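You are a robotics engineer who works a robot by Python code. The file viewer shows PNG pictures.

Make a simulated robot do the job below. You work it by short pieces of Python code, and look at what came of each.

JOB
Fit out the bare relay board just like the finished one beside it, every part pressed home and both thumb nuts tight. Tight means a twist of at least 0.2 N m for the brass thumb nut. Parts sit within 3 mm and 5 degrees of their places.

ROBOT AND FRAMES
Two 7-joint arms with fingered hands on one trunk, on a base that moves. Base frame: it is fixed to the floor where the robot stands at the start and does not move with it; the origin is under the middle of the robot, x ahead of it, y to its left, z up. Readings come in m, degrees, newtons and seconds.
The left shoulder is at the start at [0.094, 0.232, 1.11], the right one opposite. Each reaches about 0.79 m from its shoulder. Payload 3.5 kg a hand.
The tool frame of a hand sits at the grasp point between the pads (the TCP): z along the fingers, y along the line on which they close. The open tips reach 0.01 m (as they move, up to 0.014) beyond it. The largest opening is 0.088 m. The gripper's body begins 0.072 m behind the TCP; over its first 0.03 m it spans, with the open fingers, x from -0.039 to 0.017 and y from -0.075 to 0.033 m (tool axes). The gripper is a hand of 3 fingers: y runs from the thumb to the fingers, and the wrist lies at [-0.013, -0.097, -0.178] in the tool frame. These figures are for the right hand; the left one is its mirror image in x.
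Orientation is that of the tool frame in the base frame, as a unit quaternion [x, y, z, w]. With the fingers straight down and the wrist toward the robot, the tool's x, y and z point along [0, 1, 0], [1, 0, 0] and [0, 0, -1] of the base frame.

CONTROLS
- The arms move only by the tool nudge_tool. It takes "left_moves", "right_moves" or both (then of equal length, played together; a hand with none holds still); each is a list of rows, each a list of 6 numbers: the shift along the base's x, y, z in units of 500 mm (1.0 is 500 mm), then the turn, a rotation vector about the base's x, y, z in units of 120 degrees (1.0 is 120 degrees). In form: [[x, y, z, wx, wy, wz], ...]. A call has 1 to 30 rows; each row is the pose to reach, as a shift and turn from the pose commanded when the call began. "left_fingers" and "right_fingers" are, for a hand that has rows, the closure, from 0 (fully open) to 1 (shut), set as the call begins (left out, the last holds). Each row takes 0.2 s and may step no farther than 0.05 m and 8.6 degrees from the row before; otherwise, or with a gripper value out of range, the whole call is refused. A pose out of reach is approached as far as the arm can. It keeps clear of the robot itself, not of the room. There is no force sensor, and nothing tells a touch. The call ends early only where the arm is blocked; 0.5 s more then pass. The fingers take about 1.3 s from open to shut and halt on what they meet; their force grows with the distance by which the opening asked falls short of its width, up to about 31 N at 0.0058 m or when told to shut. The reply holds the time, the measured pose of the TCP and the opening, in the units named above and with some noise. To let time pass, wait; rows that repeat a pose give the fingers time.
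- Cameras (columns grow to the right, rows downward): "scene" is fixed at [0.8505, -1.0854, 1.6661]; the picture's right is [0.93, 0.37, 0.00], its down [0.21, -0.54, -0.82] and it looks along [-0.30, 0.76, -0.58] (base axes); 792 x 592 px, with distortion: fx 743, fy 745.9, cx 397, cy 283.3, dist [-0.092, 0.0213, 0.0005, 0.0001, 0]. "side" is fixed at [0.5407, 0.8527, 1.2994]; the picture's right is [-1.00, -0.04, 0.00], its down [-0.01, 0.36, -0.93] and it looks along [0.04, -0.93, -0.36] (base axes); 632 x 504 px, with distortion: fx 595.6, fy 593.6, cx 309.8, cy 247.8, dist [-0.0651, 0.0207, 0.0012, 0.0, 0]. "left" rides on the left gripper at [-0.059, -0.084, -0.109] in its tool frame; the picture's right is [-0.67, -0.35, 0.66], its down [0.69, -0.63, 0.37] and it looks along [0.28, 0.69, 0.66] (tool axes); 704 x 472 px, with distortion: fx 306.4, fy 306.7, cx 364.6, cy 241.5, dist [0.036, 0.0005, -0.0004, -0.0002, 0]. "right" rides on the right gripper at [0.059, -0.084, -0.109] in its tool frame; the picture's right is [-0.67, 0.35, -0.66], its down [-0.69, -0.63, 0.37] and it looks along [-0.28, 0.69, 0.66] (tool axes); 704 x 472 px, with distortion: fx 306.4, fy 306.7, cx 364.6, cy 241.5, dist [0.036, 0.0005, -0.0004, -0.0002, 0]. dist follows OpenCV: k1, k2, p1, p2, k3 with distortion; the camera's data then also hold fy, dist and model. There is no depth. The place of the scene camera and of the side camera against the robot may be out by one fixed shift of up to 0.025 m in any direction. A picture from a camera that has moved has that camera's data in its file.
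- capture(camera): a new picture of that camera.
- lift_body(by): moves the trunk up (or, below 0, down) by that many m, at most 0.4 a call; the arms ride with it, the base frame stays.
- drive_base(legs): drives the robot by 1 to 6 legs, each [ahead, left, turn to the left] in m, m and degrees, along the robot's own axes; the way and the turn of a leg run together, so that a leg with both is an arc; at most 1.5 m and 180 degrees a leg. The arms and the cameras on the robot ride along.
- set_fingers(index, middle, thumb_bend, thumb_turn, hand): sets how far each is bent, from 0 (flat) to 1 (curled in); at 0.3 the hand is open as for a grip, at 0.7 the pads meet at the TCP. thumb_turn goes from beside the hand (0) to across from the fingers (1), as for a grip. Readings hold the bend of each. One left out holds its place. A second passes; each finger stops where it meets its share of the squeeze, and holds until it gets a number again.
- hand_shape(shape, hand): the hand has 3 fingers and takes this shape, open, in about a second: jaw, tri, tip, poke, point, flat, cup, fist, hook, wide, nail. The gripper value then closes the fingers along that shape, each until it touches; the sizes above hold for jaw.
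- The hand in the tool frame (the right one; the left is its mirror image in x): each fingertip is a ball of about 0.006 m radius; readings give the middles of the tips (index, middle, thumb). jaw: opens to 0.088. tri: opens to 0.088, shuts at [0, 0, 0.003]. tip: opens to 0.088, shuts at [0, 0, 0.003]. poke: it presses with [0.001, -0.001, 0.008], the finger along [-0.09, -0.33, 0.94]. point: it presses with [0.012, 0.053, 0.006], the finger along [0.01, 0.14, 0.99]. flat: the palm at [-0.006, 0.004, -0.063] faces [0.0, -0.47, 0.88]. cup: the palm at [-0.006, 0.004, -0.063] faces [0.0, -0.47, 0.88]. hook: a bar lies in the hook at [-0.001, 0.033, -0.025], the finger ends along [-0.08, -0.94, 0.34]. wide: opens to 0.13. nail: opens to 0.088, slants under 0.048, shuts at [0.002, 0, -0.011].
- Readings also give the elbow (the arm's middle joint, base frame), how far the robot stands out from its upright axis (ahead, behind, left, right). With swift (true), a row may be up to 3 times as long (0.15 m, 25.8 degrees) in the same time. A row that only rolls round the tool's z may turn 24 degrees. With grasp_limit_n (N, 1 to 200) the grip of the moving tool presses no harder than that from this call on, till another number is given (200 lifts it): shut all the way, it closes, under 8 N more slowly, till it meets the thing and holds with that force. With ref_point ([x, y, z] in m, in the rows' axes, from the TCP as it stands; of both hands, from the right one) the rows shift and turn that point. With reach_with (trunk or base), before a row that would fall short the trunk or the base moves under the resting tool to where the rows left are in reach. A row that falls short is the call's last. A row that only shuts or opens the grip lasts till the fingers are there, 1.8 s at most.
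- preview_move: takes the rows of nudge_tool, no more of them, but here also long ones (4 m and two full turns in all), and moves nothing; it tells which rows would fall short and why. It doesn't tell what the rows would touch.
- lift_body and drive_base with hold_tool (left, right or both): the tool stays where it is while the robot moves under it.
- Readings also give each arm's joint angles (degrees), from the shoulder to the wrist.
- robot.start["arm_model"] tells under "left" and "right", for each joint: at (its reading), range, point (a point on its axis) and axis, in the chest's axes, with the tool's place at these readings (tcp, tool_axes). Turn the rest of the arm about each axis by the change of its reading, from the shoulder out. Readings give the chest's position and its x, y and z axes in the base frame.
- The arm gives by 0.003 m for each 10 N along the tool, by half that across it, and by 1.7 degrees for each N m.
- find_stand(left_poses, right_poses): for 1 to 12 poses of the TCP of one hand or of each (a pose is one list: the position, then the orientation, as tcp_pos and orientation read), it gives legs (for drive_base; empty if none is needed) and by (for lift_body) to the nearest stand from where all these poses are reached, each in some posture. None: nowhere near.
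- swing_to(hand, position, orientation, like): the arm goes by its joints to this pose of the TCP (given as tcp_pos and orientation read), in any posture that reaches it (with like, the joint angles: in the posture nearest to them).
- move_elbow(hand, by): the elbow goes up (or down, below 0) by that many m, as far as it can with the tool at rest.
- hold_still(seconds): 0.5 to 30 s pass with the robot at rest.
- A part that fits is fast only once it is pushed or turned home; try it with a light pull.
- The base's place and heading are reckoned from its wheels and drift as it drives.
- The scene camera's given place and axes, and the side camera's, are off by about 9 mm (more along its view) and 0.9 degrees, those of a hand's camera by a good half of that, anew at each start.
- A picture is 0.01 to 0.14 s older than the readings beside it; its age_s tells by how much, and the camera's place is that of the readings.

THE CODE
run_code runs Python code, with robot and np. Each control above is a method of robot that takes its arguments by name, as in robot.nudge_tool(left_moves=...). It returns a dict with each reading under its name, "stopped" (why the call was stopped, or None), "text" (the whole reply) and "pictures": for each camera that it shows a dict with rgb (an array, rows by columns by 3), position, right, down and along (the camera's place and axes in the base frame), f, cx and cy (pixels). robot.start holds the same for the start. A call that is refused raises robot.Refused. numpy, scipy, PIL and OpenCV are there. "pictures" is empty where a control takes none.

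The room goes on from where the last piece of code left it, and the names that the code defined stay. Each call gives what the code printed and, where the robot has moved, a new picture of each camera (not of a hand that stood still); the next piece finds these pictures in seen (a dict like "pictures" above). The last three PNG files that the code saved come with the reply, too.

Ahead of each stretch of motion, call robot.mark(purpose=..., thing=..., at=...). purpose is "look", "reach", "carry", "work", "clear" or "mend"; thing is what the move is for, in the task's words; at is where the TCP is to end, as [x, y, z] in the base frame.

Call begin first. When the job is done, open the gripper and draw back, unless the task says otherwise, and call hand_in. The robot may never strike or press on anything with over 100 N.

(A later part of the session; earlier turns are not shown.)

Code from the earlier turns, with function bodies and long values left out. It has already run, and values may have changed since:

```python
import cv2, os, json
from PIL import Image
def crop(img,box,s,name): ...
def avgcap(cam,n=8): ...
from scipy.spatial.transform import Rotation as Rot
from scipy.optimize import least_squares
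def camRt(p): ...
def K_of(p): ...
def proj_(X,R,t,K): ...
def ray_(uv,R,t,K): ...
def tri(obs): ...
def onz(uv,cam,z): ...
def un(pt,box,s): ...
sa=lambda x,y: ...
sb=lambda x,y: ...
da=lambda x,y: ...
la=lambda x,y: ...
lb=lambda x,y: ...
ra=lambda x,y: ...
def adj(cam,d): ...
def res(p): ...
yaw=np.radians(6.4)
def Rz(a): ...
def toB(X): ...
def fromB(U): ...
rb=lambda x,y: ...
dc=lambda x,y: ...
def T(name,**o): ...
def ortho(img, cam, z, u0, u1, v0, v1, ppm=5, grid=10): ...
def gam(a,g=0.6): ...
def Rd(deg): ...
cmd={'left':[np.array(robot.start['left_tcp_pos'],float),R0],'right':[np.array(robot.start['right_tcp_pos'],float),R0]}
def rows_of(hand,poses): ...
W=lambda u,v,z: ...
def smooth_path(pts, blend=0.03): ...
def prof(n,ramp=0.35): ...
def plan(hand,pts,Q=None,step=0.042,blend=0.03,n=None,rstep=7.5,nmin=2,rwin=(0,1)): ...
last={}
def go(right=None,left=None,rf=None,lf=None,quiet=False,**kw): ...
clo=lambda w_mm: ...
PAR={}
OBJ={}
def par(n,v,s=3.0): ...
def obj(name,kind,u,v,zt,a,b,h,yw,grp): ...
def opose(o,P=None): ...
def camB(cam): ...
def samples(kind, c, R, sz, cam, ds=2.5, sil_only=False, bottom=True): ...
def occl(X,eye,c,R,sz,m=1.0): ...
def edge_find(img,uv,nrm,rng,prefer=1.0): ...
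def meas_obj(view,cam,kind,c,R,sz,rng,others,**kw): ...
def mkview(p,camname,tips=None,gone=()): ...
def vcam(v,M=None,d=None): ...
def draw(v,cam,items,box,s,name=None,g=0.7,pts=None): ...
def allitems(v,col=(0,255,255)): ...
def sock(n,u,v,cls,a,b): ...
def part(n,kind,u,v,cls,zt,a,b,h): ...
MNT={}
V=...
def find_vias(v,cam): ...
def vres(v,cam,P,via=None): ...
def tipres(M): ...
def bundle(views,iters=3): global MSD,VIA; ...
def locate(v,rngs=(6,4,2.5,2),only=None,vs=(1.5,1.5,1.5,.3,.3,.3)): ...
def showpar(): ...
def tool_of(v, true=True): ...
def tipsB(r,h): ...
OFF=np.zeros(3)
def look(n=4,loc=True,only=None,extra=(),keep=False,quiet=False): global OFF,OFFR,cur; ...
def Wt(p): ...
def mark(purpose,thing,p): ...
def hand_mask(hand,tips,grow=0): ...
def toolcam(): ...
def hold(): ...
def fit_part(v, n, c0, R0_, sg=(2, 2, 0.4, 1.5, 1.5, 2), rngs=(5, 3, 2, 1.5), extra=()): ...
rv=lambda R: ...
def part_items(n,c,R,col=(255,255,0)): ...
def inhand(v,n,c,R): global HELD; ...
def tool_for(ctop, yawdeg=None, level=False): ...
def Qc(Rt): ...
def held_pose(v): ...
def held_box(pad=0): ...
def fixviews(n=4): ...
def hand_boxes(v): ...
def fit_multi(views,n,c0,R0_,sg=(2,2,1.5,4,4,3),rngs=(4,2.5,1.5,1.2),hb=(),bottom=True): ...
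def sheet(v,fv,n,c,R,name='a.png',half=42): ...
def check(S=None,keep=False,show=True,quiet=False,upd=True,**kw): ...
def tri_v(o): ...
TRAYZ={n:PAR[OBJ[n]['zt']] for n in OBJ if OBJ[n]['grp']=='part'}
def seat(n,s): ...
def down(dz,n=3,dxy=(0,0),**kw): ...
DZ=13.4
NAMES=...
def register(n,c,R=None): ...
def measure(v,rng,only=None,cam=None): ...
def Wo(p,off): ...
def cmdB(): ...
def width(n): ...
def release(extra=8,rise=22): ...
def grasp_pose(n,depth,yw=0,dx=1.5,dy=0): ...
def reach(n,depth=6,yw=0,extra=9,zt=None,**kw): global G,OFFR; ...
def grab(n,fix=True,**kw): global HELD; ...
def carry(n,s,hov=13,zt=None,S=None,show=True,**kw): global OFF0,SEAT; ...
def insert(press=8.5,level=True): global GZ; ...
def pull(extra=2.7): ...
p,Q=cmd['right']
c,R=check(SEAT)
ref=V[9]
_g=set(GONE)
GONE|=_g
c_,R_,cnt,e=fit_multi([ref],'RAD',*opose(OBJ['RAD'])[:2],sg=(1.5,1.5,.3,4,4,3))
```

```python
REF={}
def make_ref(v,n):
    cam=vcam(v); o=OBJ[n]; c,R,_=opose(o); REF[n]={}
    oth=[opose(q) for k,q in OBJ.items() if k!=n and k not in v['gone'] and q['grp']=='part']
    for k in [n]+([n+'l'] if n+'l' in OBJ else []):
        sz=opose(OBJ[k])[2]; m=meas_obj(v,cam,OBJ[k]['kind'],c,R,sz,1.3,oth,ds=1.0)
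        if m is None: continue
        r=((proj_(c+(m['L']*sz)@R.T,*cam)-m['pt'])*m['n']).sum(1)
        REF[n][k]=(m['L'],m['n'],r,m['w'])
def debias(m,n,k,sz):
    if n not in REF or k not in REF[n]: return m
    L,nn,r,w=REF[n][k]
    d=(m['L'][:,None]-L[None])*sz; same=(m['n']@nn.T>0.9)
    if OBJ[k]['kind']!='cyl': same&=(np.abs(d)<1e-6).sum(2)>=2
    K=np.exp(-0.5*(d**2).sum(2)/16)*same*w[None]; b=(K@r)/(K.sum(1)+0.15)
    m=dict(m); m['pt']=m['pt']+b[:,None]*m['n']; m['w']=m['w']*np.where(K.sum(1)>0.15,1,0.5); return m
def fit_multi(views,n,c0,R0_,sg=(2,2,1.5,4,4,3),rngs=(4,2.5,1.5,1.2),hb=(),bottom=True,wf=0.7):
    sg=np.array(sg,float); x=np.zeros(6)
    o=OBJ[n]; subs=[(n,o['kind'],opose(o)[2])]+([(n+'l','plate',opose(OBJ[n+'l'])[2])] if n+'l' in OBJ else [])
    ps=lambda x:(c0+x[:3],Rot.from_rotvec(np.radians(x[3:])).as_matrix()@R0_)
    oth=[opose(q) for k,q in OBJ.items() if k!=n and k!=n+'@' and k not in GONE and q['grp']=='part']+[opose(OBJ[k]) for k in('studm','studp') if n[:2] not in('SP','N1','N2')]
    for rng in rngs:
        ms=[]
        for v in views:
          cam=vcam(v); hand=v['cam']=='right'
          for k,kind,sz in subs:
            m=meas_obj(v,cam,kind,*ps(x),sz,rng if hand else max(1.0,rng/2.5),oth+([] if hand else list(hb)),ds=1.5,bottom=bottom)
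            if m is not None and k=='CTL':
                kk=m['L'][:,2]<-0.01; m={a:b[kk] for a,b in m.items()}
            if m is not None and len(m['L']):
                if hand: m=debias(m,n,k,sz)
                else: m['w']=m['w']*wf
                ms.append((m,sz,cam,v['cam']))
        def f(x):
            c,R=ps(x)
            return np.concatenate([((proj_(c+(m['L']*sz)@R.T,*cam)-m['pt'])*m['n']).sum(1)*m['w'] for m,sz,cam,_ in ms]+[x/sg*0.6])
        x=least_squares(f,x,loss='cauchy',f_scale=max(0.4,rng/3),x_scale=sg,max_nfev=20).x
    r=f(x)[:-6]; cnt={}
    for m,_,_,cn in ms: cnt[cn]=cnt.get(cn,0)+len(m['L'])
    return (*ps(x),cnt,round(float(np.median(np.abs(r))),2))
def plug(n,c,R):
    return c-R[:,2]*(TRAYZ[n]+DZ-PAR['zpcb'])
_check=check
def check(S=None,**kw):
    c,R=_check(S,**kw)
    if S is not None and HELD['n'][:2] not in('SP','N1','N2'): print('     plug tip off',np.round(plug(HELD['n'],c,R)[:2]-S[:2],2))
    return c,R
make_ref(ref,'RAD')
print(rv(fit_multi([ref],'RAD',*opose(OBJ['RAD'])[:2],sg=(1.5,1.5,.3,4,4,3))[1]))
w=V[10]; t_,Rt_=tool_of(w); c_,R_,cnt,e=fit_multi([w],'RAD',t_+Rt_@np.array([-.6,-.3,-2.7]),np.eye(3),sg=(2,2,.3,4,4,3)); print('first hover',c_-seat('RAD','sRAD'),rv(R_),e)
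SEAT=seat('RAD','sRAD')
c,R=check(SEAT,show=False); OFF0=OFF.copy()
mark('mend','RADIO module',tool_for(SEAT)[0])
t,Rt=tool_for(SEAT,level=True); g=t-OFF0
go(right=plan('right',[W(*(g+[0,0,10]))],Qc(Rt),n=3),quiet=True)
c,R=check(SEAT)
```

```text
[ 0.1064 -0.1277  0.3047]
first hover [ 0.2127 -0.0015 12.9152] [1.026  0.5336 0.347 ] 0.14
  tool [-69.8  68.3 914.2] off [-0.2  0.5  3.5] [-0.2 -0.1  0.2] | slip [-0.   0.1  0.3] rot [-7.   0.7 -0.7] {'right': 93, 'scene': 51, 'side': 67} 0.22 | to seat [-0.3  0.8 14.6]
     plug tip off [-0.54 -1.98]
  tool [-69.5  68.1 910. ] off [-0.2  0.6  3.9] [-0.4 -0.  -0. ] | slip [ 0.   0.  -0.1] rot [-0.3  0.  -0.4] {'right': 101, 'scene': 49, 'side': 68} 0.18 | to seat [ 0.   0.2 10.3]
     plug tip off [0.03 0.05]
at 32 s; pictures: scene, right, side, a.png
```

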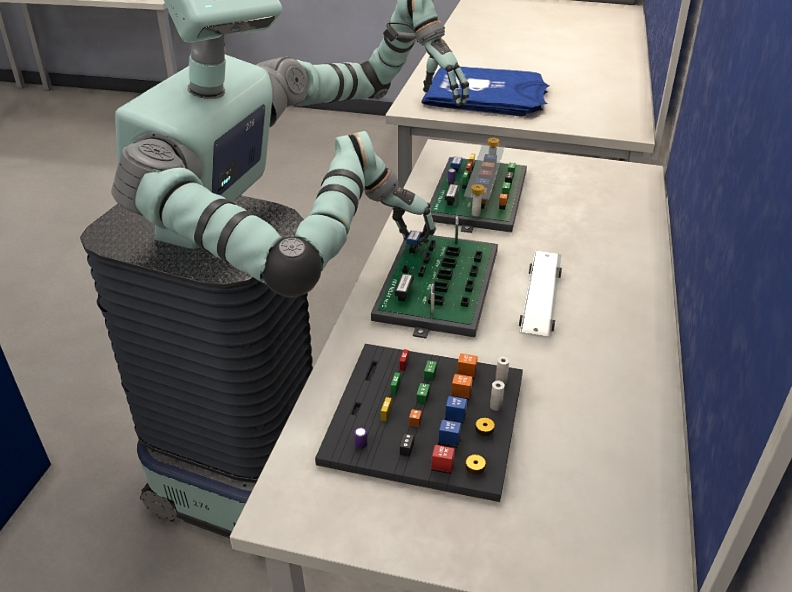

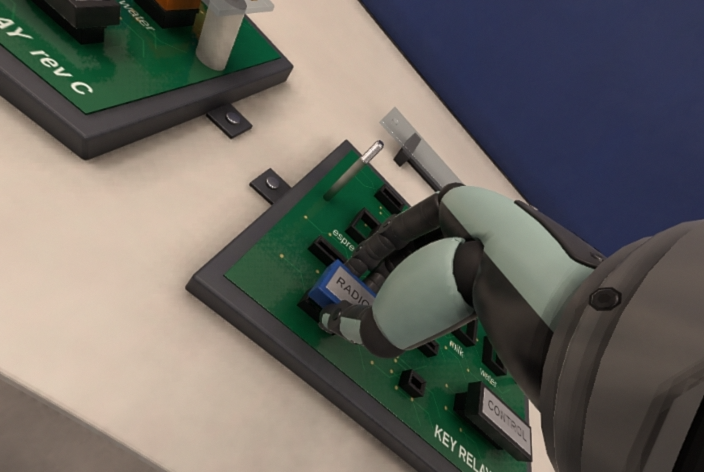

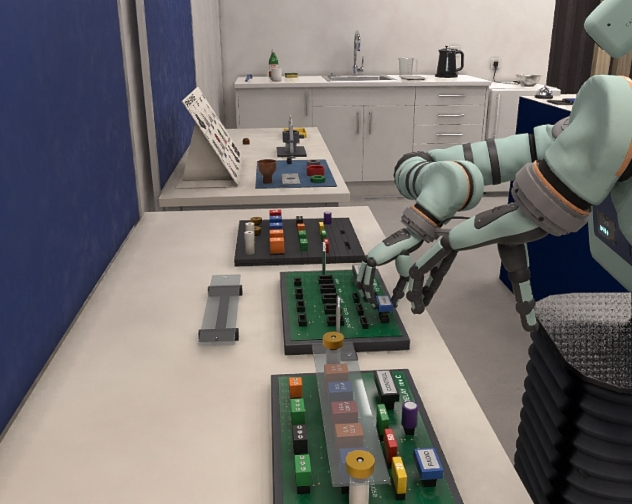

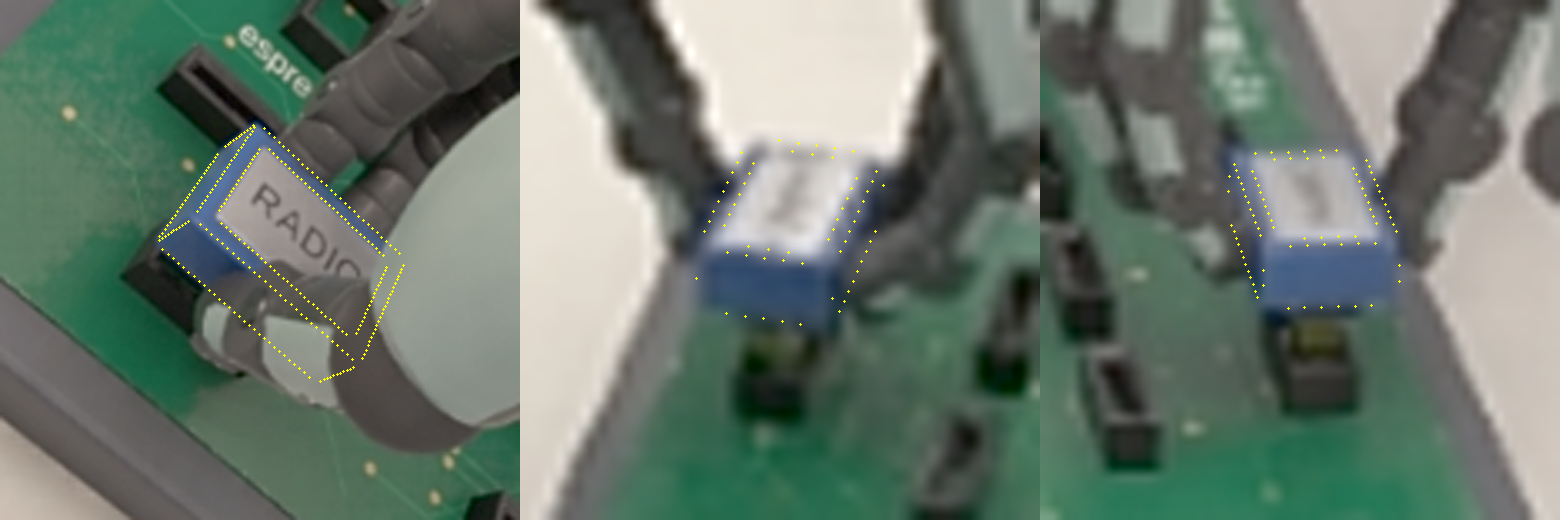

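```python
OFF0=OFF.copy()
down(7,4,quiet=True); c,R=check(SEAT); print('push %.0f N'%((OFF[2]-OFF0[2])/0.3))
```

```text
tool [-69.8  68.6 905.4] off [-0.5  1.1  6.3] [-0.3 -0.1 -0. ] | slip [-0.1  0.2  0.8] rot [-1.6  0.7 -0. ] {'right': 99, 'scene': 50, 'side': 62} 0.18 | to seat [-0.4  0.8  6.5]
     plug tip off [-0.67  0.16]
push 8 N
at 33 s; pictures: scene, right, side, a.png
```

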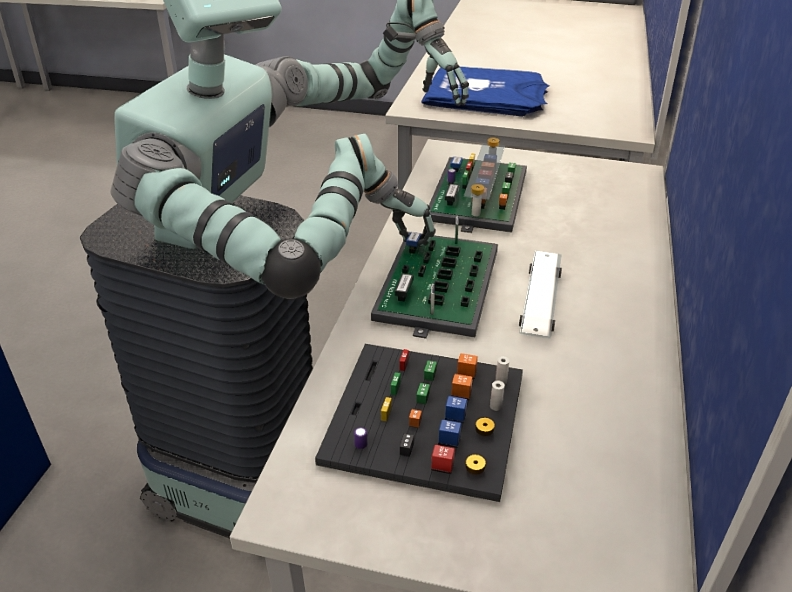

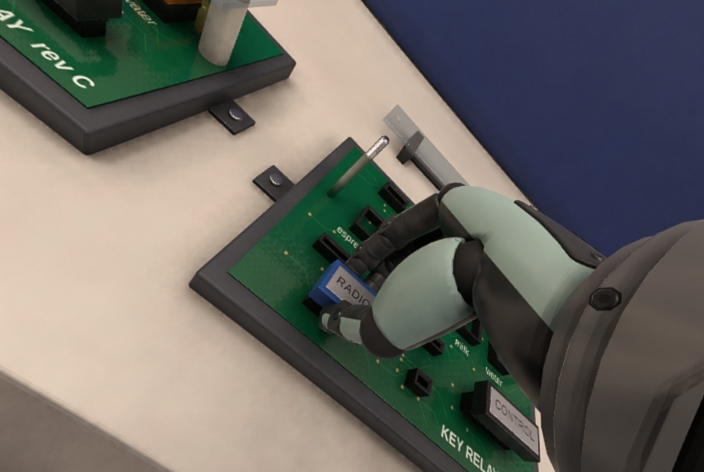

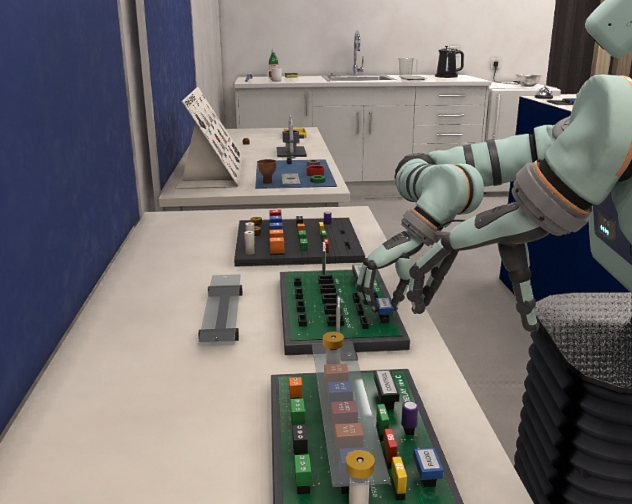

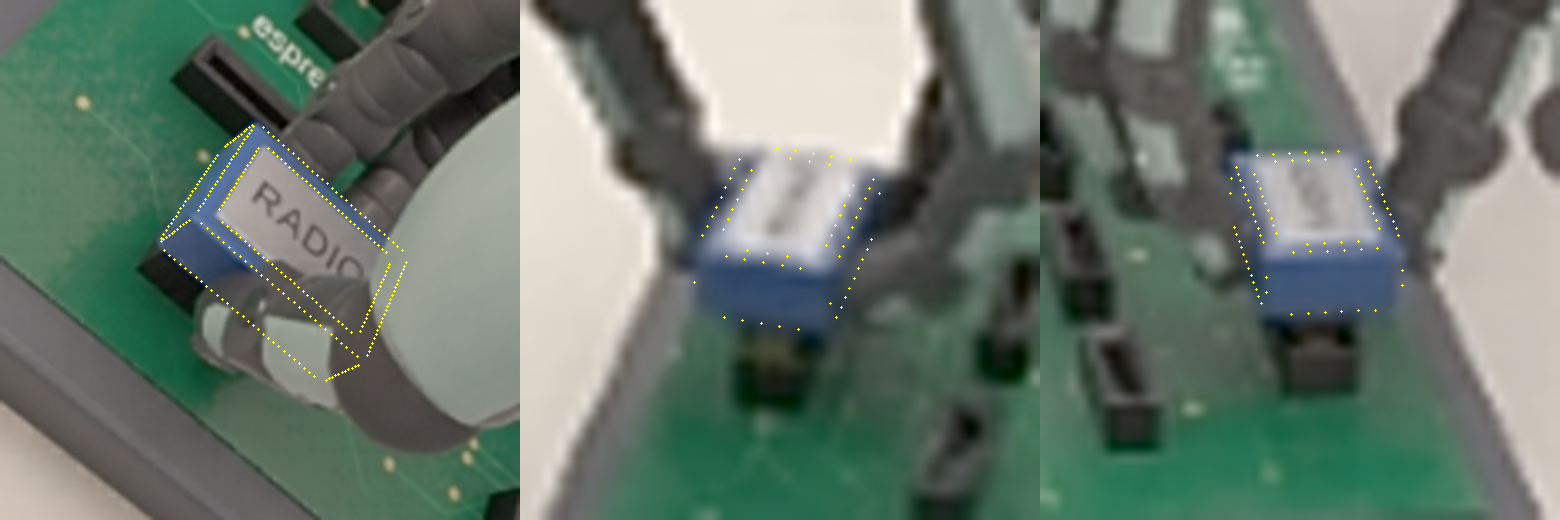

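```python
p,Q=cmd['right']; D=lambda u,v,z:Rz(yaw)@np.array([u,v,z])/1000
go(right=[(p+D(-.2,-.9,-.5),Q),(p+D(-.2,-1.1,-1.7),Q),(p+D(-.2,-1.2,-3),Q)],quiet=True)
c,R=check(SEAT); print('push %.0f N'%((OFF[2]-OFF0[2])/0.3))
```

```text
tool [-69.8  67.5 903.5] off [-0.3  1.2  7.4] [-0.2 -0.1 -0.1] | slip [-0.   0.4  0.2] rot [0.1 0.2 1.3] {'right': 98, 'scene': 46, 'side': 59} 0.17 | to seat [-0.4  0.2  4.8]
     plug tip off [-0.52  0.21]
push 12 N
at 34 s; pictures: scene, side, a.png
```

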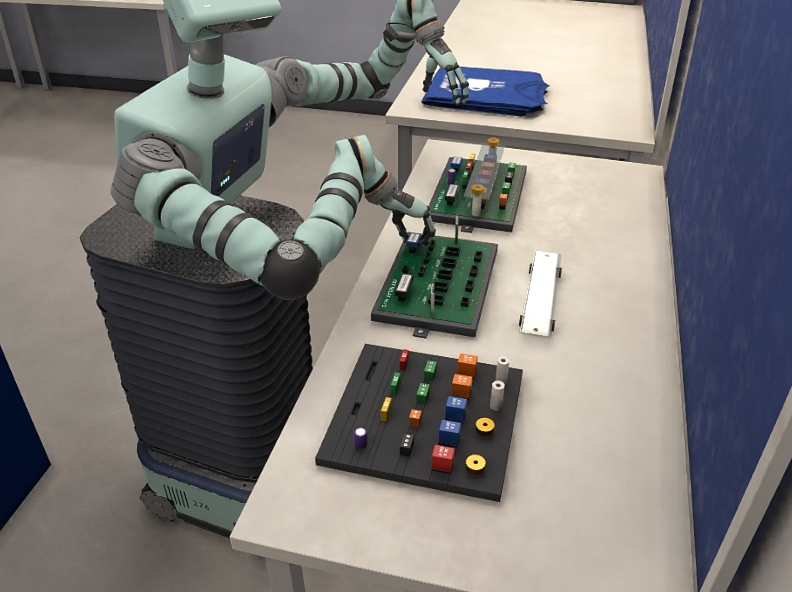

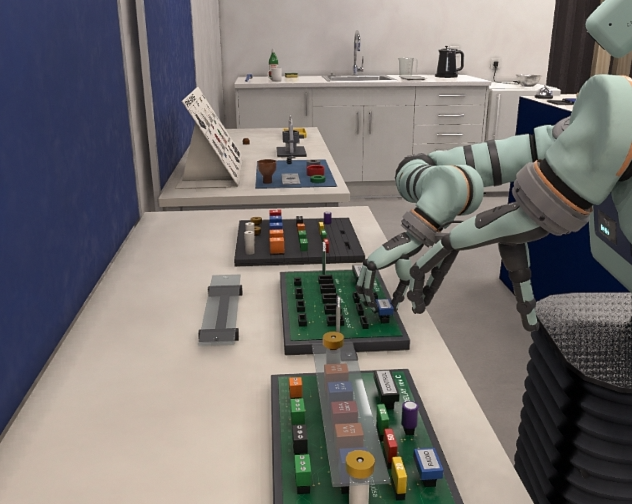

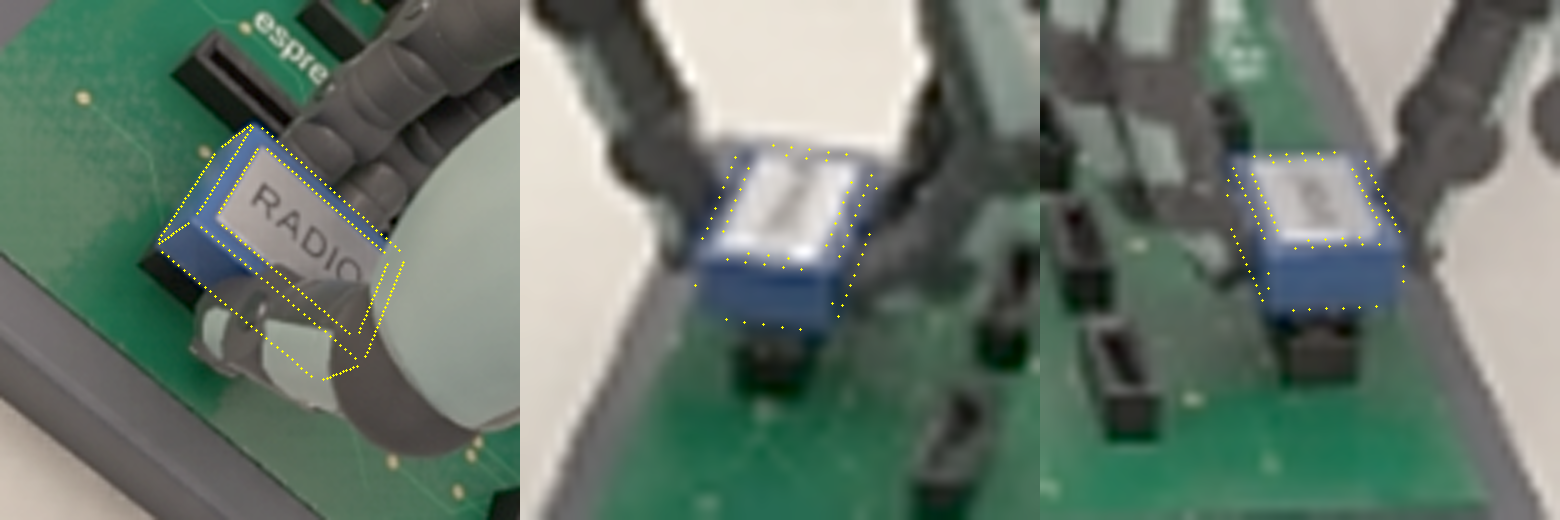

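```python
down(8.3,4,quiet=True); c,R=check(SEAT); print('push %.0f N'%((OFF[2]-OFF0[2])/0.3))
if abs(c[2]-SEAT[2])<0.8: c,R=pull()
```

```text
tool [-69.8  66.8 898.8] off [-0.3  0.5 11. ] [-0.2 -0.4 -0.1] | slip [-0.   0.5  0.7] rot [0.7 0.2 1.3] {'right': 105, 'scene': 44, 'side': 61} 0.15 | to seat [-0.6 -0.1  0.8]
     plug tip off [-0.62  0.19]
push 24 N
  tool [-69.7  67.5 900.3] off [-0.3  1.2  2.7] [-0.3  0.1 -0. ] | slip [-0.1 -0.8 -0. ] rot [0.8 0.4 1.1] {'right': 101, 'scene': 41, 'side': 65} 0.15 | to seat [-0.5 -0.1  0.9]
     plug tip off [-0.63  0.26]
  pull ~4.0 N, part rose 0.1 mm
at 36 s; pictures: scene, right, side, a.png
```

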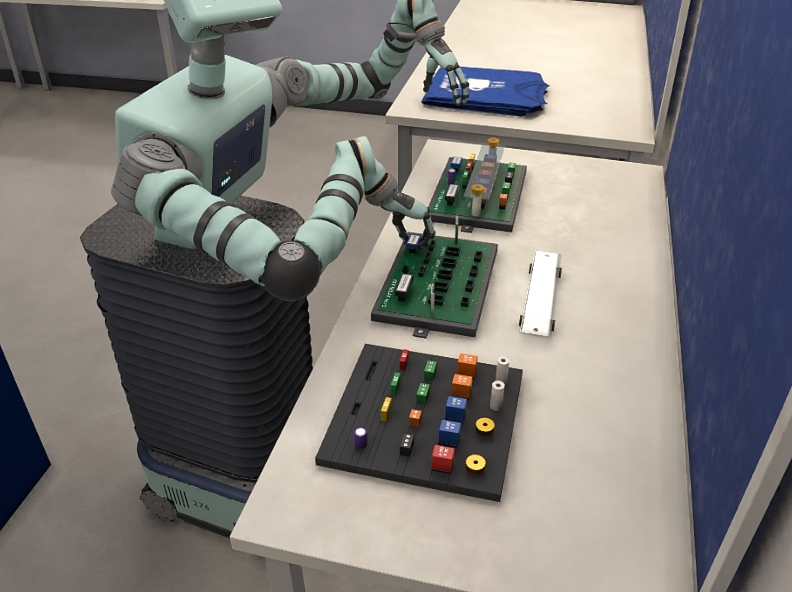

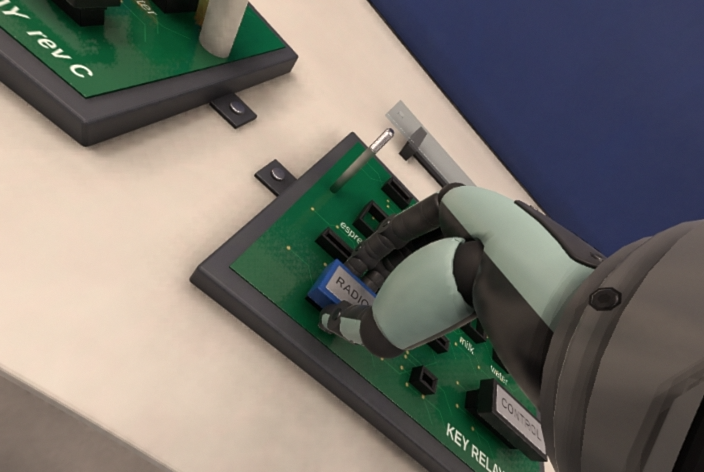

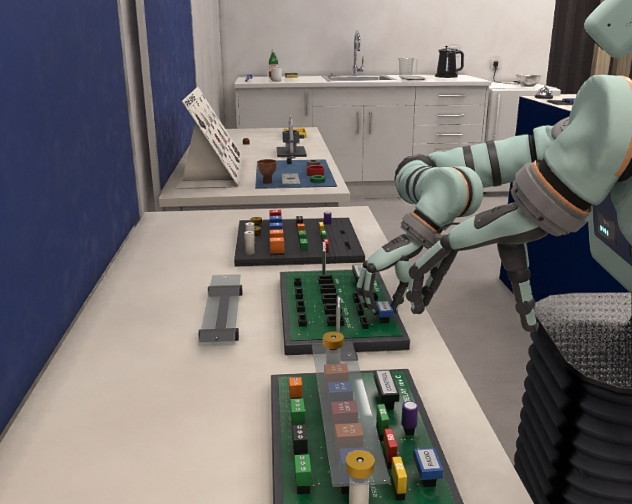

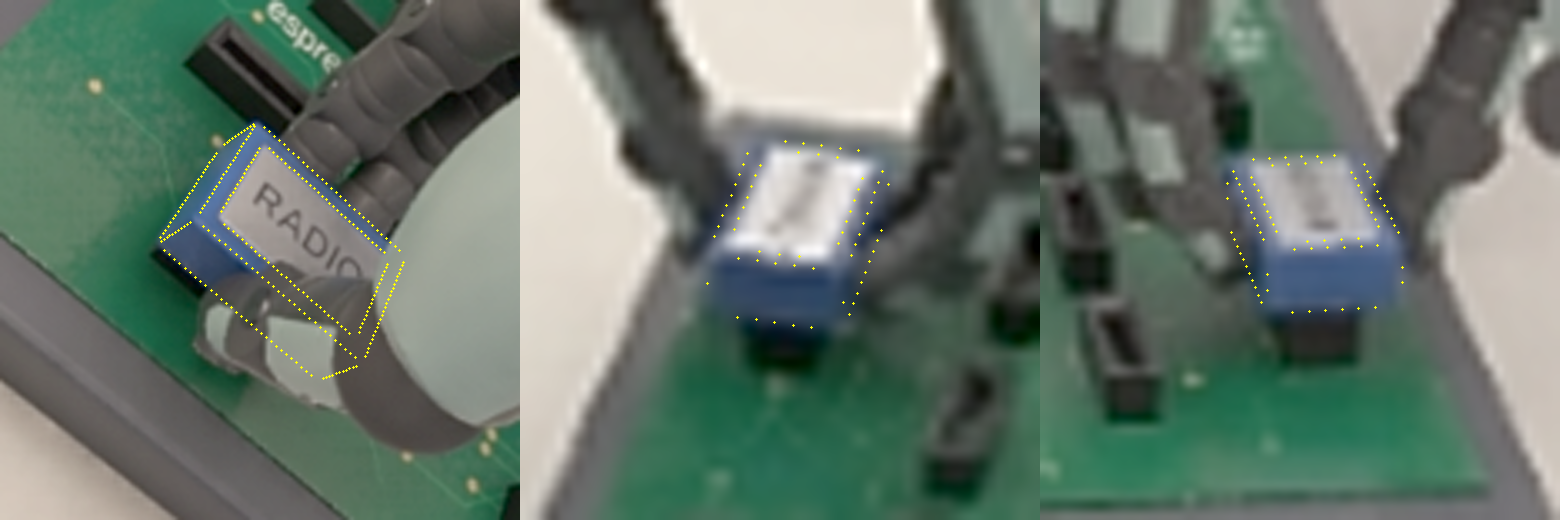

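```python
BIAS=np.array([-0.5,0,0])
def seat(n,s): return np.array([PAR[s+'.u'],PAR[s+'.v'],PAR['zpcb']+PAR[OBJ[n]['zt']]-PAR['tr.z']+9.4])+BIAS
def plug(n,c,R): return c-R[:,2]*(PAR[OBJ[n]['zt']]-PAR['tr.z']+9.4)
def refine(rngs=(1.3,1.2)):
    use=V[:9]+V[9:][-14:]
    for rng in rngs:
        for vv in use: measure(vv,rng)
        st=bundle(use,2)
def pre(n,**kw):
    v=reach(n,**kw); V.append(v); refine((1.3,)); v['t'],v['Rt']=tool_of(v); make_ref(v,n)
    print('  ',n,np.round(opose(OBJ[n])[0],1),np.round(opose(OBJ[n])[2],1),round(PAR[OBJ[n]['yaw']],1))
    return v
def enter(to=3.0,dv=-0.3):
    global OFF0
    S=SEAT; n=HELD['n']; mark('work',NAMES[n],tool_for(S)[0])
    t,Rt=tool_for(S,level=True); g=t-OFF0
    ps=plan('right',[W(*(g+[0,0,10.5]))],Qc(Rt),n=2); Q=ps[-1][1]
    ps+=[(W(*(g+[0,dv*f,z])),Q) for z,f in zip(np.linspace(10.5,to,5)[1:],(0.3,0.7,1,1))]
    go(right=ps,quiet=True)
    c,R=check(S); print('  push ~%.0f N'%((OFF[2]-OFF0[2])/0.3)); return c,R
def press(c,R,F=24,lat=None):
    tip=plug(HELD['n'],c,R); e=np.clip((tip-c)[:2],-1.2,1.2)*0.9+[0,-0.3] if lat is None else np.array(lat)
    f0=(OFF[2]-OFF0[2])/0.3; dz=(c[2]-SEAT[2])+(F-f0)*0.35
    p,Q=cmd['right']; n=max(3,int(np.ceil(dz/2.2)))
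    go(right=[(p+D(e[0]*min(1,.7+.3*i),e[1]*min(1,.7+.3*i),-dz*(i+0.5)/(n-0.5)),Q) for i in range(n)],quiet=True)
    c,R=check(SEAT); print('  lat',np.round(e,1),'push ~%.0f N'%((OFF[2]-OFF0[2])/0.3)); return c,R
register('RAD',c); release()
OFFT=np.array([0.9,1.2,3.6]); OFFB=np.array([-0.1,0.9,3.3])
v=pre('F30',depth=7,zt=950)
draw(v,vcam(v),allitems(v),(280,220,420,360),7,'b.png');
grab('F30')
c,R=carry('F30','sF0',zt=978)
```

```text
at grasp: miss [-0.3  0.5 -0.6] off [0.6 1.7 3. ] [-0.2 -0.1 -0.1] w 0.0172
   F30 [  -9.9 -303.7  896.7] [ 8.6 28.4 20.4] 0.4
  tool [ -10.1 -302.   892.5] off [0.8 1.6 3.4] [-0.2 -0.1 -0.2] | slip [0.7 0.7 0.1] rot [-1.1  0.9  3.3] {'right': 44, 'scene': 30, 'side': 11} 0.14 
  in hand [-1.   0.9 -4.3] w 0.0012 [[0.0044, 0.0078, 0.0042], [-0.0053, 0.0091, 0.0047], [0.0014, -0.0065, 0.0011]]
  tool [-37.8  -1.6 919.9] off [0.4 2.  3.6] [-0.1 -0.2  0.1] | slip [ 0.  -0.6  1.5] rot [5.1 2.6 4.1] {'right': 6, 'scene': 19, 'side': 20} 0.22 | to seat [ 0.5  0.5 14.7]
     plug tip off [-0.97  3.12]
at 48 s; pictures: scene, right, side, b.png, a.png
```

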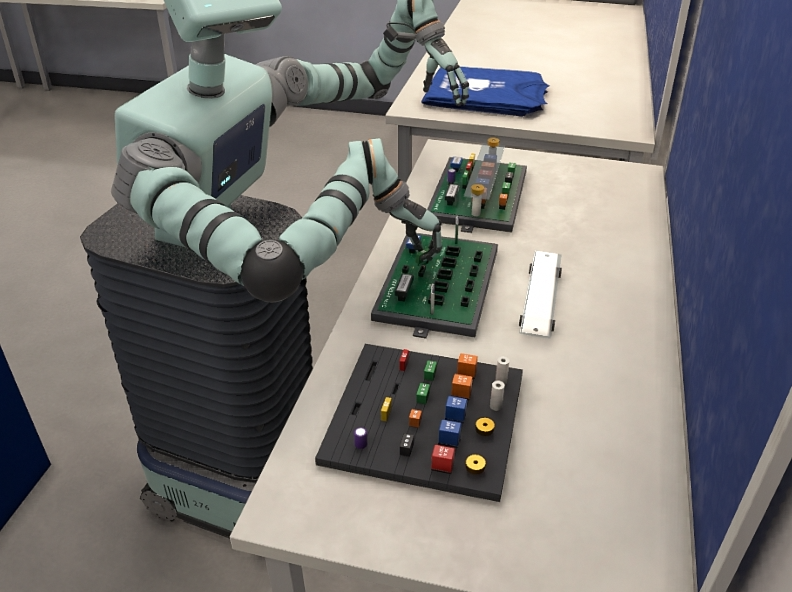

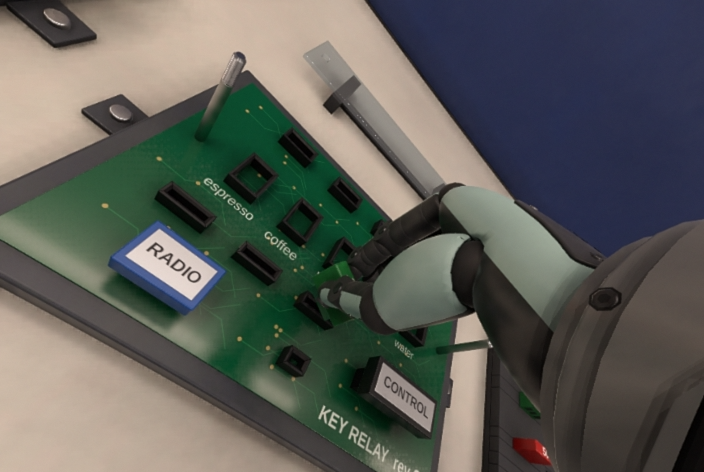

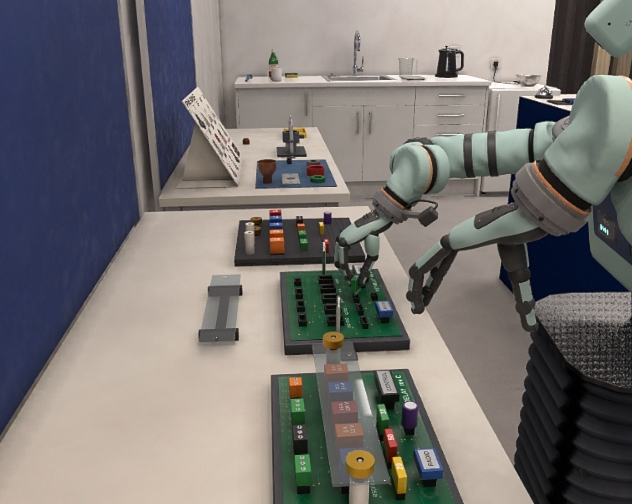

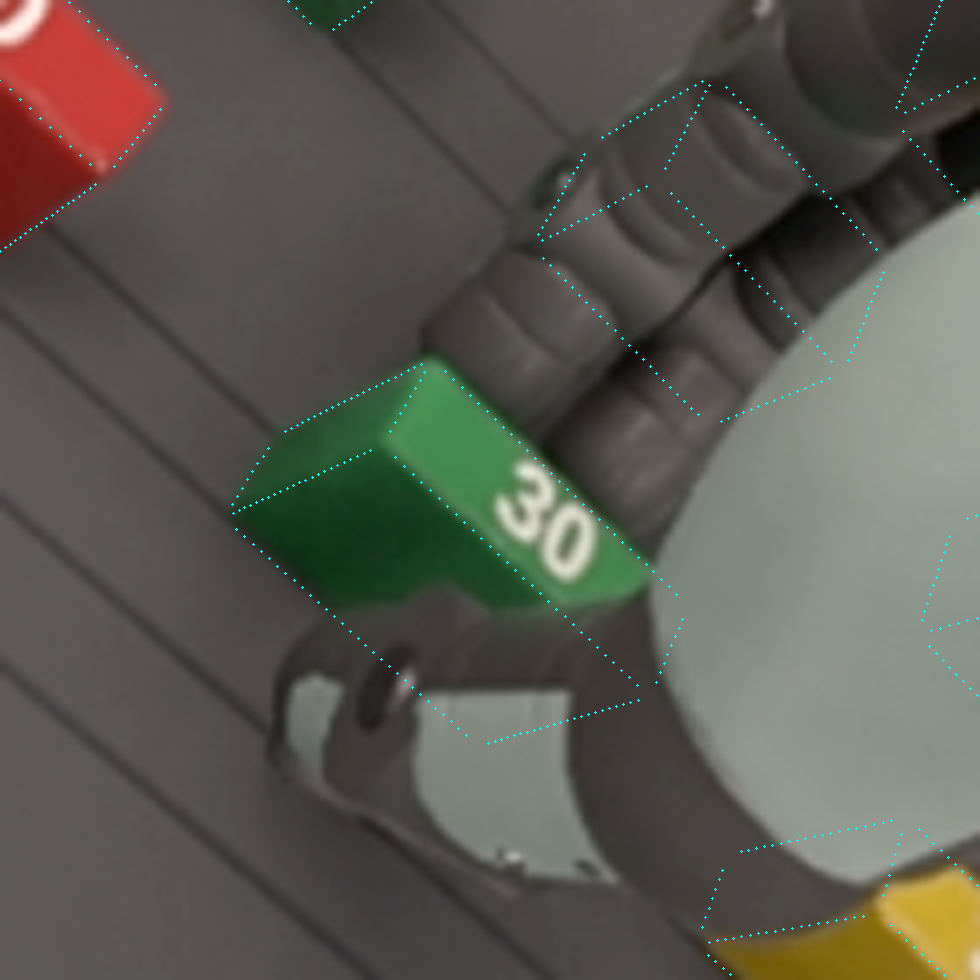

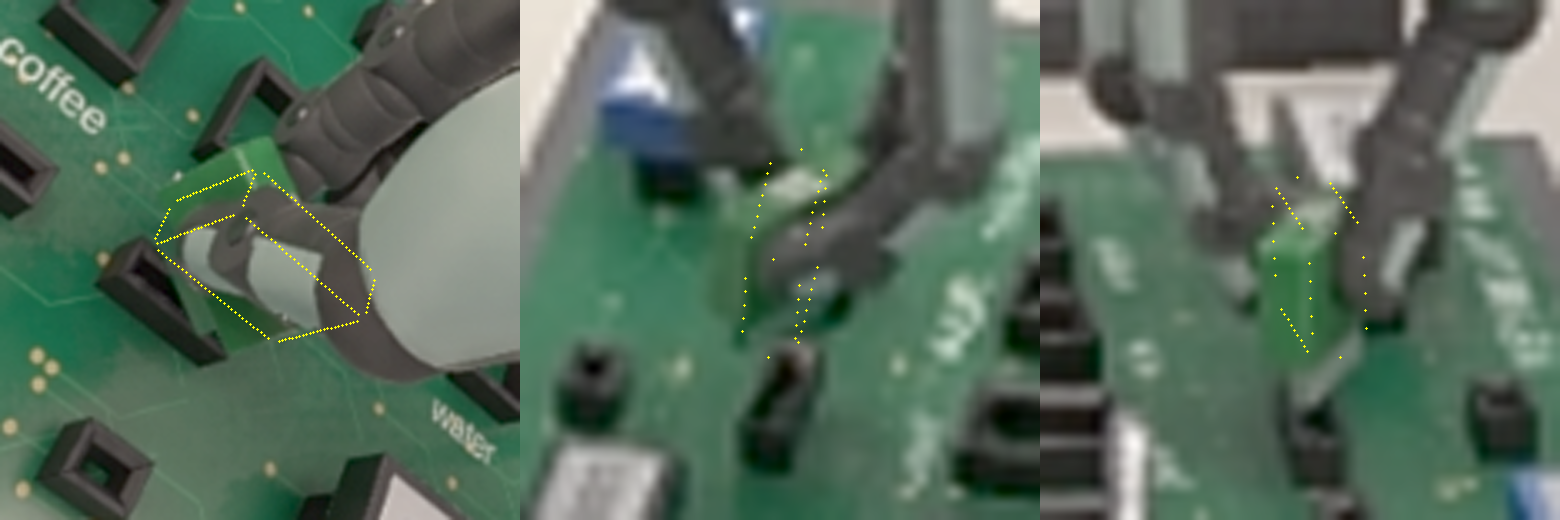

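```python
print(last['right_fingertips'],last['right_bend'],last['right_grip_width'])
v=look(n=10,extra=[held_box(6)]); fv=fixviews(12)
draw(v,vcam(v),[],(285,225,405,345),8,'a.png',g=0.55,pts=proj_(v['tips'],*toolcam()))
a=draw(fv[0],vcam(fv[0]),[],(402,232,446,282),16,g=0.5); b=draw(fv[1],vcam(fv[1]),[],(335,255,379,305),16,g=0.5)
Image.fromarray(np.hstack([a,b])).save('b.png')
```

```text
[[0.0054, 0.0087, 0.0037], [-0.0087, 0.0029, 0.0007], [0.0081, -0.0053, 0.0016]] [0.65, 0.71, 0.71, 0.97] 0.0
look (639, 0.17) tool [-37.8  -1.6 919.9] vis-nom [-1.  -1.2 -0.4] off [0.4 2.  3.6] [-0.07 -0.19  0.07] tcp-reading [-0.   2.  -1.2]
at 48 s; pictures: a.png, b.png
```

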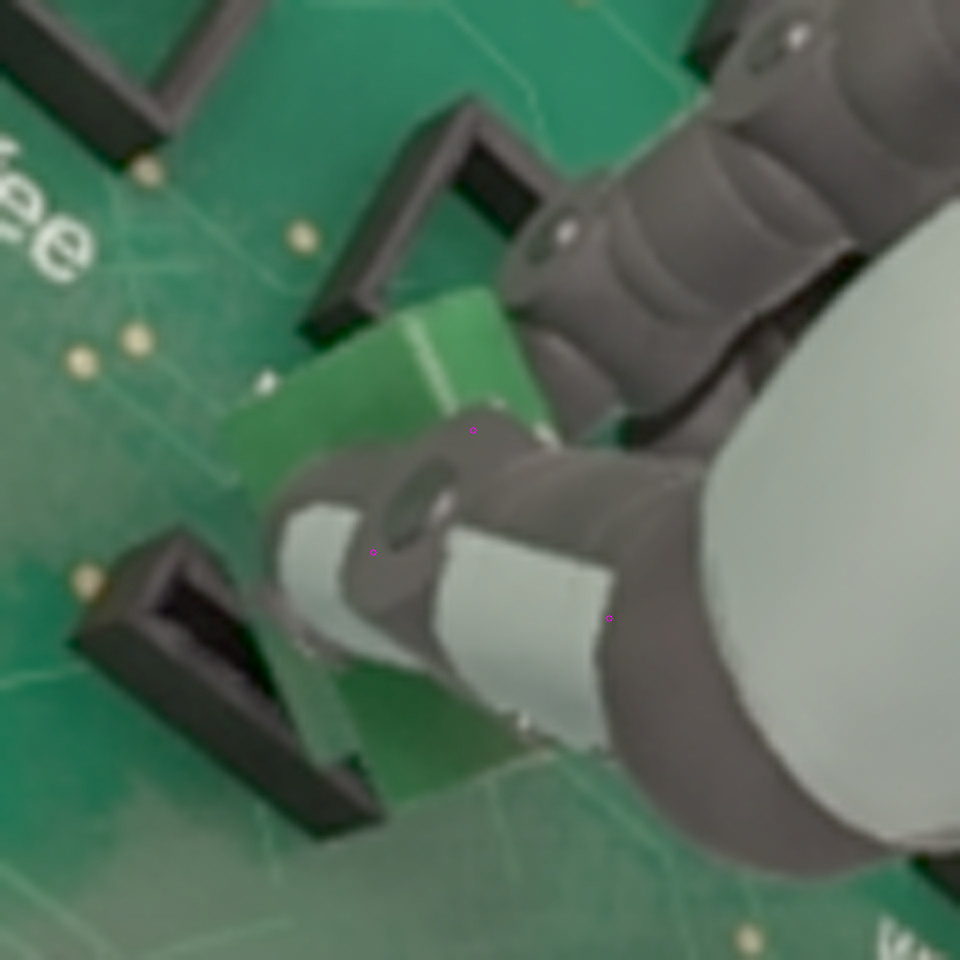

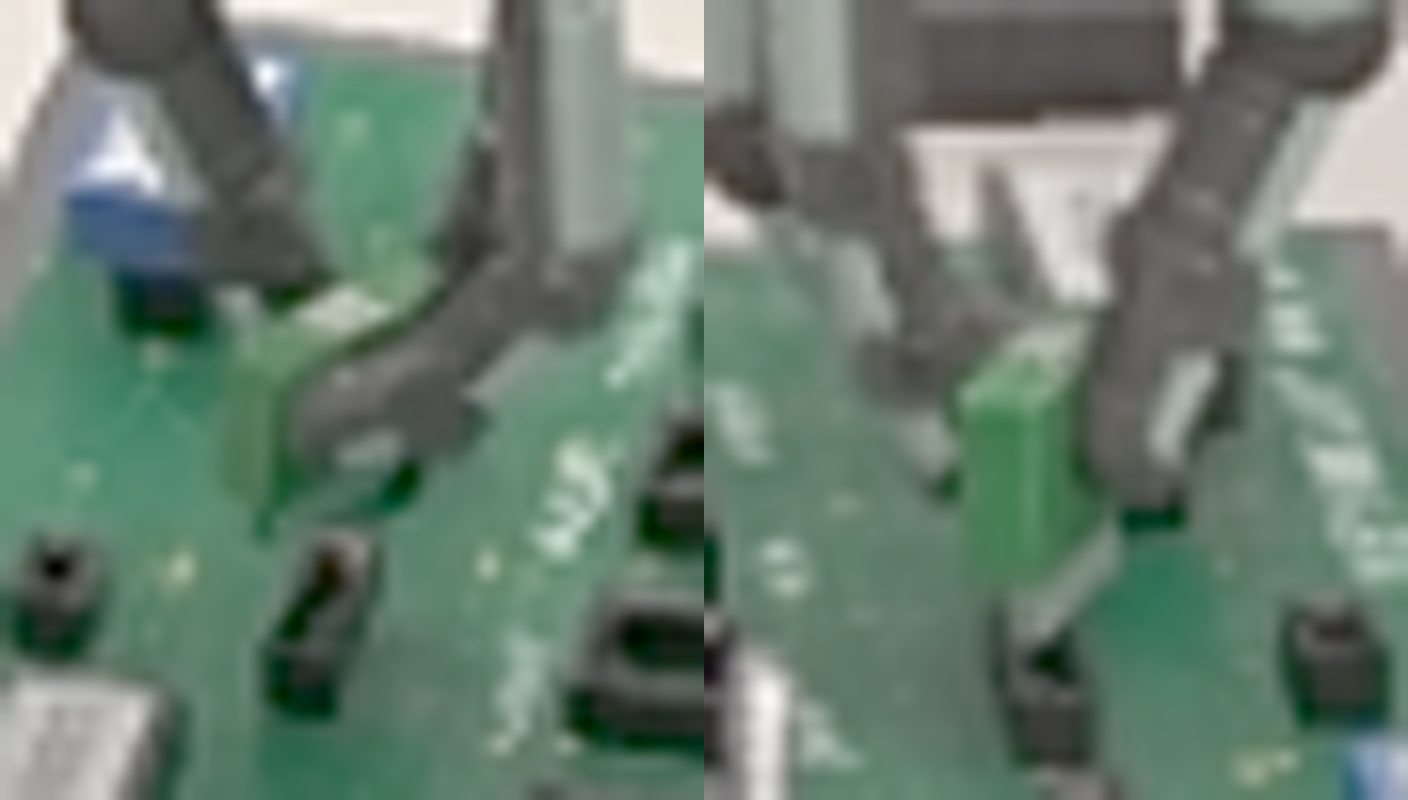

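```python
sz=opose(OBJ['F30'])[2]; zz=lambda x,y:un((x,y),(285,225),8); ss=lambda x,y:un((x-704,y),(335,255),16)
ob=[(v,(.5,.5,0),zz(490,287)),(v,(-.5,.5,0),zz(403,318)),(v,(-.5,.5,-1),zz(218,430)),(v,(-.5,-.5,-1),zz(392,810)),
    (fv[1],(.5,.5,0),ss(960,395)),(fv[1],(-.5,.5,0),ss(1025,400)),(fv[1],(.5,.5,-1),ss(968,578)),(fv[1],(-.5,.5,-1),ss(1030,590))]
c0=held_pose(v)[0]
def f(x):
    R=Rot.from_rotvec(np.radians(x[3:])).as_matrix()
    return np.concatenate([proj_(c0+x[:3]+R@(np.array(L)*sz),*vcam(w))[0]-uv for w,L,uv in ob])
s=least_squares(f,[0,0,0,0,0,-22]); print(s.x,np.round(s.fun,1))
c=c0+s.x[:3]; R=Rot.from_rotvec(np.radians(s.x[3:])).as_matrix()
THUMB=np.array([zz(*p) for p in [(255,545),(280,472),(345,438),(415,430),(465,392),(515,395),(560,435),(575,430),(505,300),(500,230),(960,0),(960,900),(700,880),(600,775),(525,757),(465,712),(395,687),(305,662),(260,610)]])
_hm=hand_mask; USE_POLY=[THUMB]
def hand_mask(hand,tips,grow=0):
    m=_hm(hand,tips,grow)
    if USE_POLY:
        m[250:340,295:370]=0; cv2.fillPoly(m,[np.round(USE_POLY[0]).astype(np.int32)],1)
    return m
REF.pop('F30',None)
v=look(n=10,extra=[held_box(6)])
c,R,cnt,e=fit_multi([v]+fv,'F30',c,R,hb=hand_boxes(v),rngs=(2,1.5,1.2)); print(c-SEAT,Rot.from_matrix(R).as_euler('ZYX',degrees=True),cnt,e)
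inhand(v,'F30',c,R); sheet(v,fv,'F30',c,R,half=30)
draw(v,vcam(v),part_items('F30',c,R)+[('box',c-R[:,2]*sz[2],R,np.array([3.5,20,9.4]),(255,0,255))],(285,225,405,345),8,'b.png',g=0.55);
```

```text
[  0.3566   4.1233  -0.2241  -0.7007   3.3669 -31.4012] [ 0.3 -0.2 -0.   0.2 -0.  -0.6  0.2  0.5 -0.3  0.2  0.6  0.6 -0.3  0.2  0.7  0.2]
look (640, 0.17) tool [-37.8  -1.6 919.9] vis-nom [-1.  -1.2 -0.4] off [0.4 2.  3.6] [-0.07 -0.19  0.07] tcp-reading [-0.   2.  -1.2]
[ 1.0029  5.2185 14.2259] [-33.1115   2.4614  -2.4248] {'right': 82, 'scene': 17, 'side': 29} 0.17
at 48 s; pictures: a.png, b.png
```

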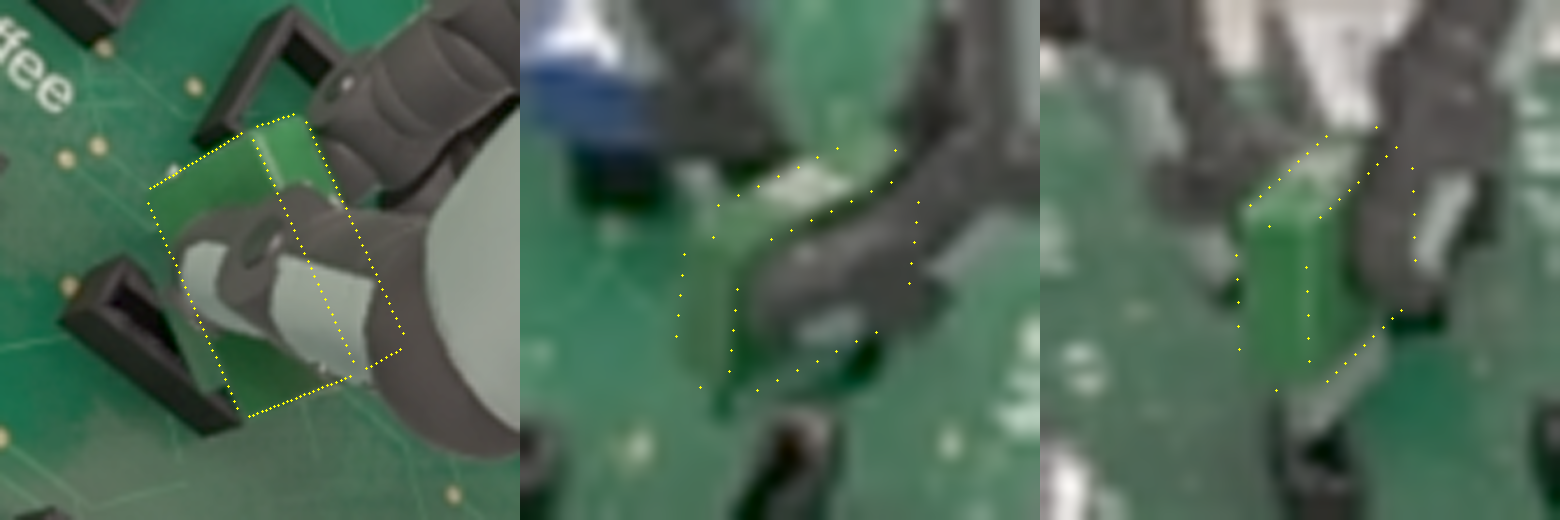

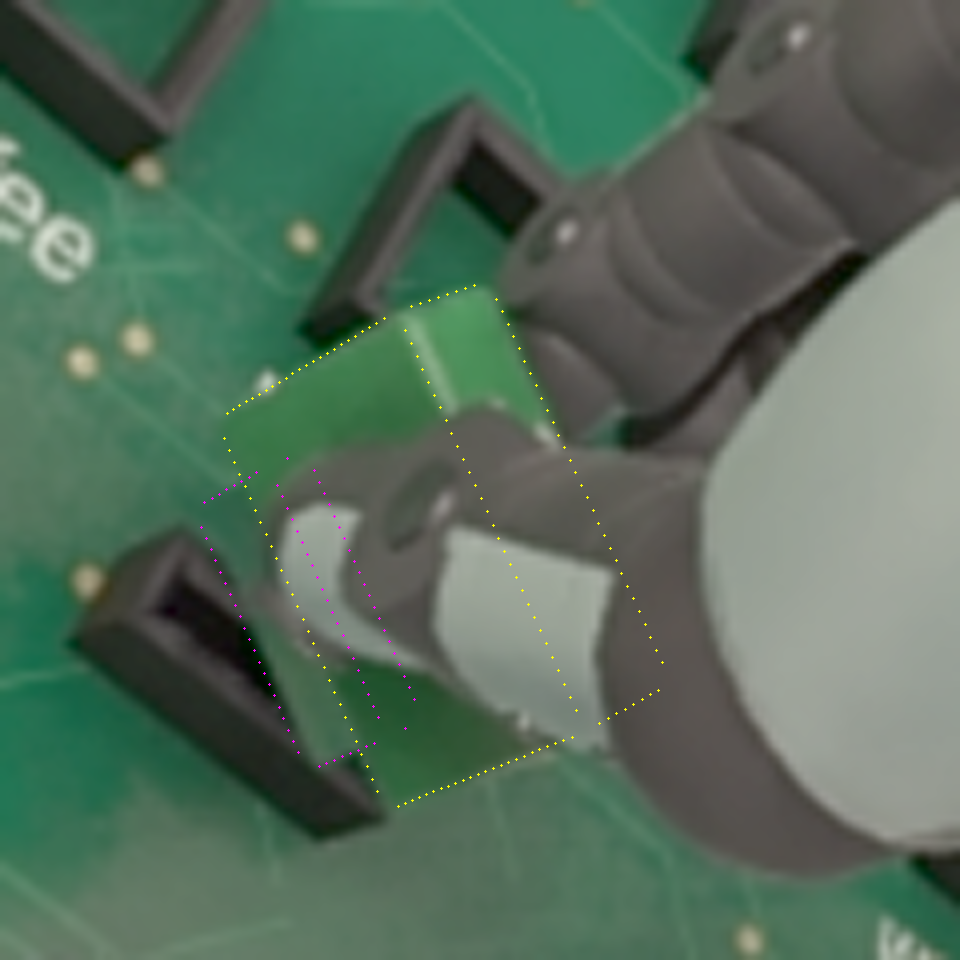

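```python
mark('mend','green 30 fuse',tool_for(SEAT,level=True)[0])
t,Rt=tool_for(SEAT+[0,0,11.5],level=True)
go(right=plan('right',[Wt(t)],Qc(Rt)),quiet=True)
print(last['right_fingertips'])
c,R=check(SEAT,keep=True,rngs=(3,2,1.5,1.2))
v=cur; print(v['d'])
draw(v,vcam(v),allitems(v)+part_items('F30',c,R)+[('box',c-R[:,2]*sz[2],R,np.array([3.5,20,9.4]),(255,0,255))],(285,225,405,345),8,'b.png',g=0.55);
```

```text
[[0.0036, -0.016, -0.0092], [-0.0096, 0.0046, 0.0014], [-0.0192, 0.0154, -0.0108]]
  tool [-37.   -8.2 916.7] off [-0.   0.7  3.3] [-0.1 -0.2 -0.1] | slip [-0.9 -1.3  0.7] rot [ 0.3 -1.6  0.7] {'right': 38, 'scene': 12, 'side': 22} 0.16 | to seat [-1.3 -2.6 11.8]
     plug tip off [-0.42 -2.43]
[ 0.1966  0.4406  1.0497 -0.0108 -0.0784 -0.0052]
at 49 s; pictures: scene, right, side, a.png, b.png
```

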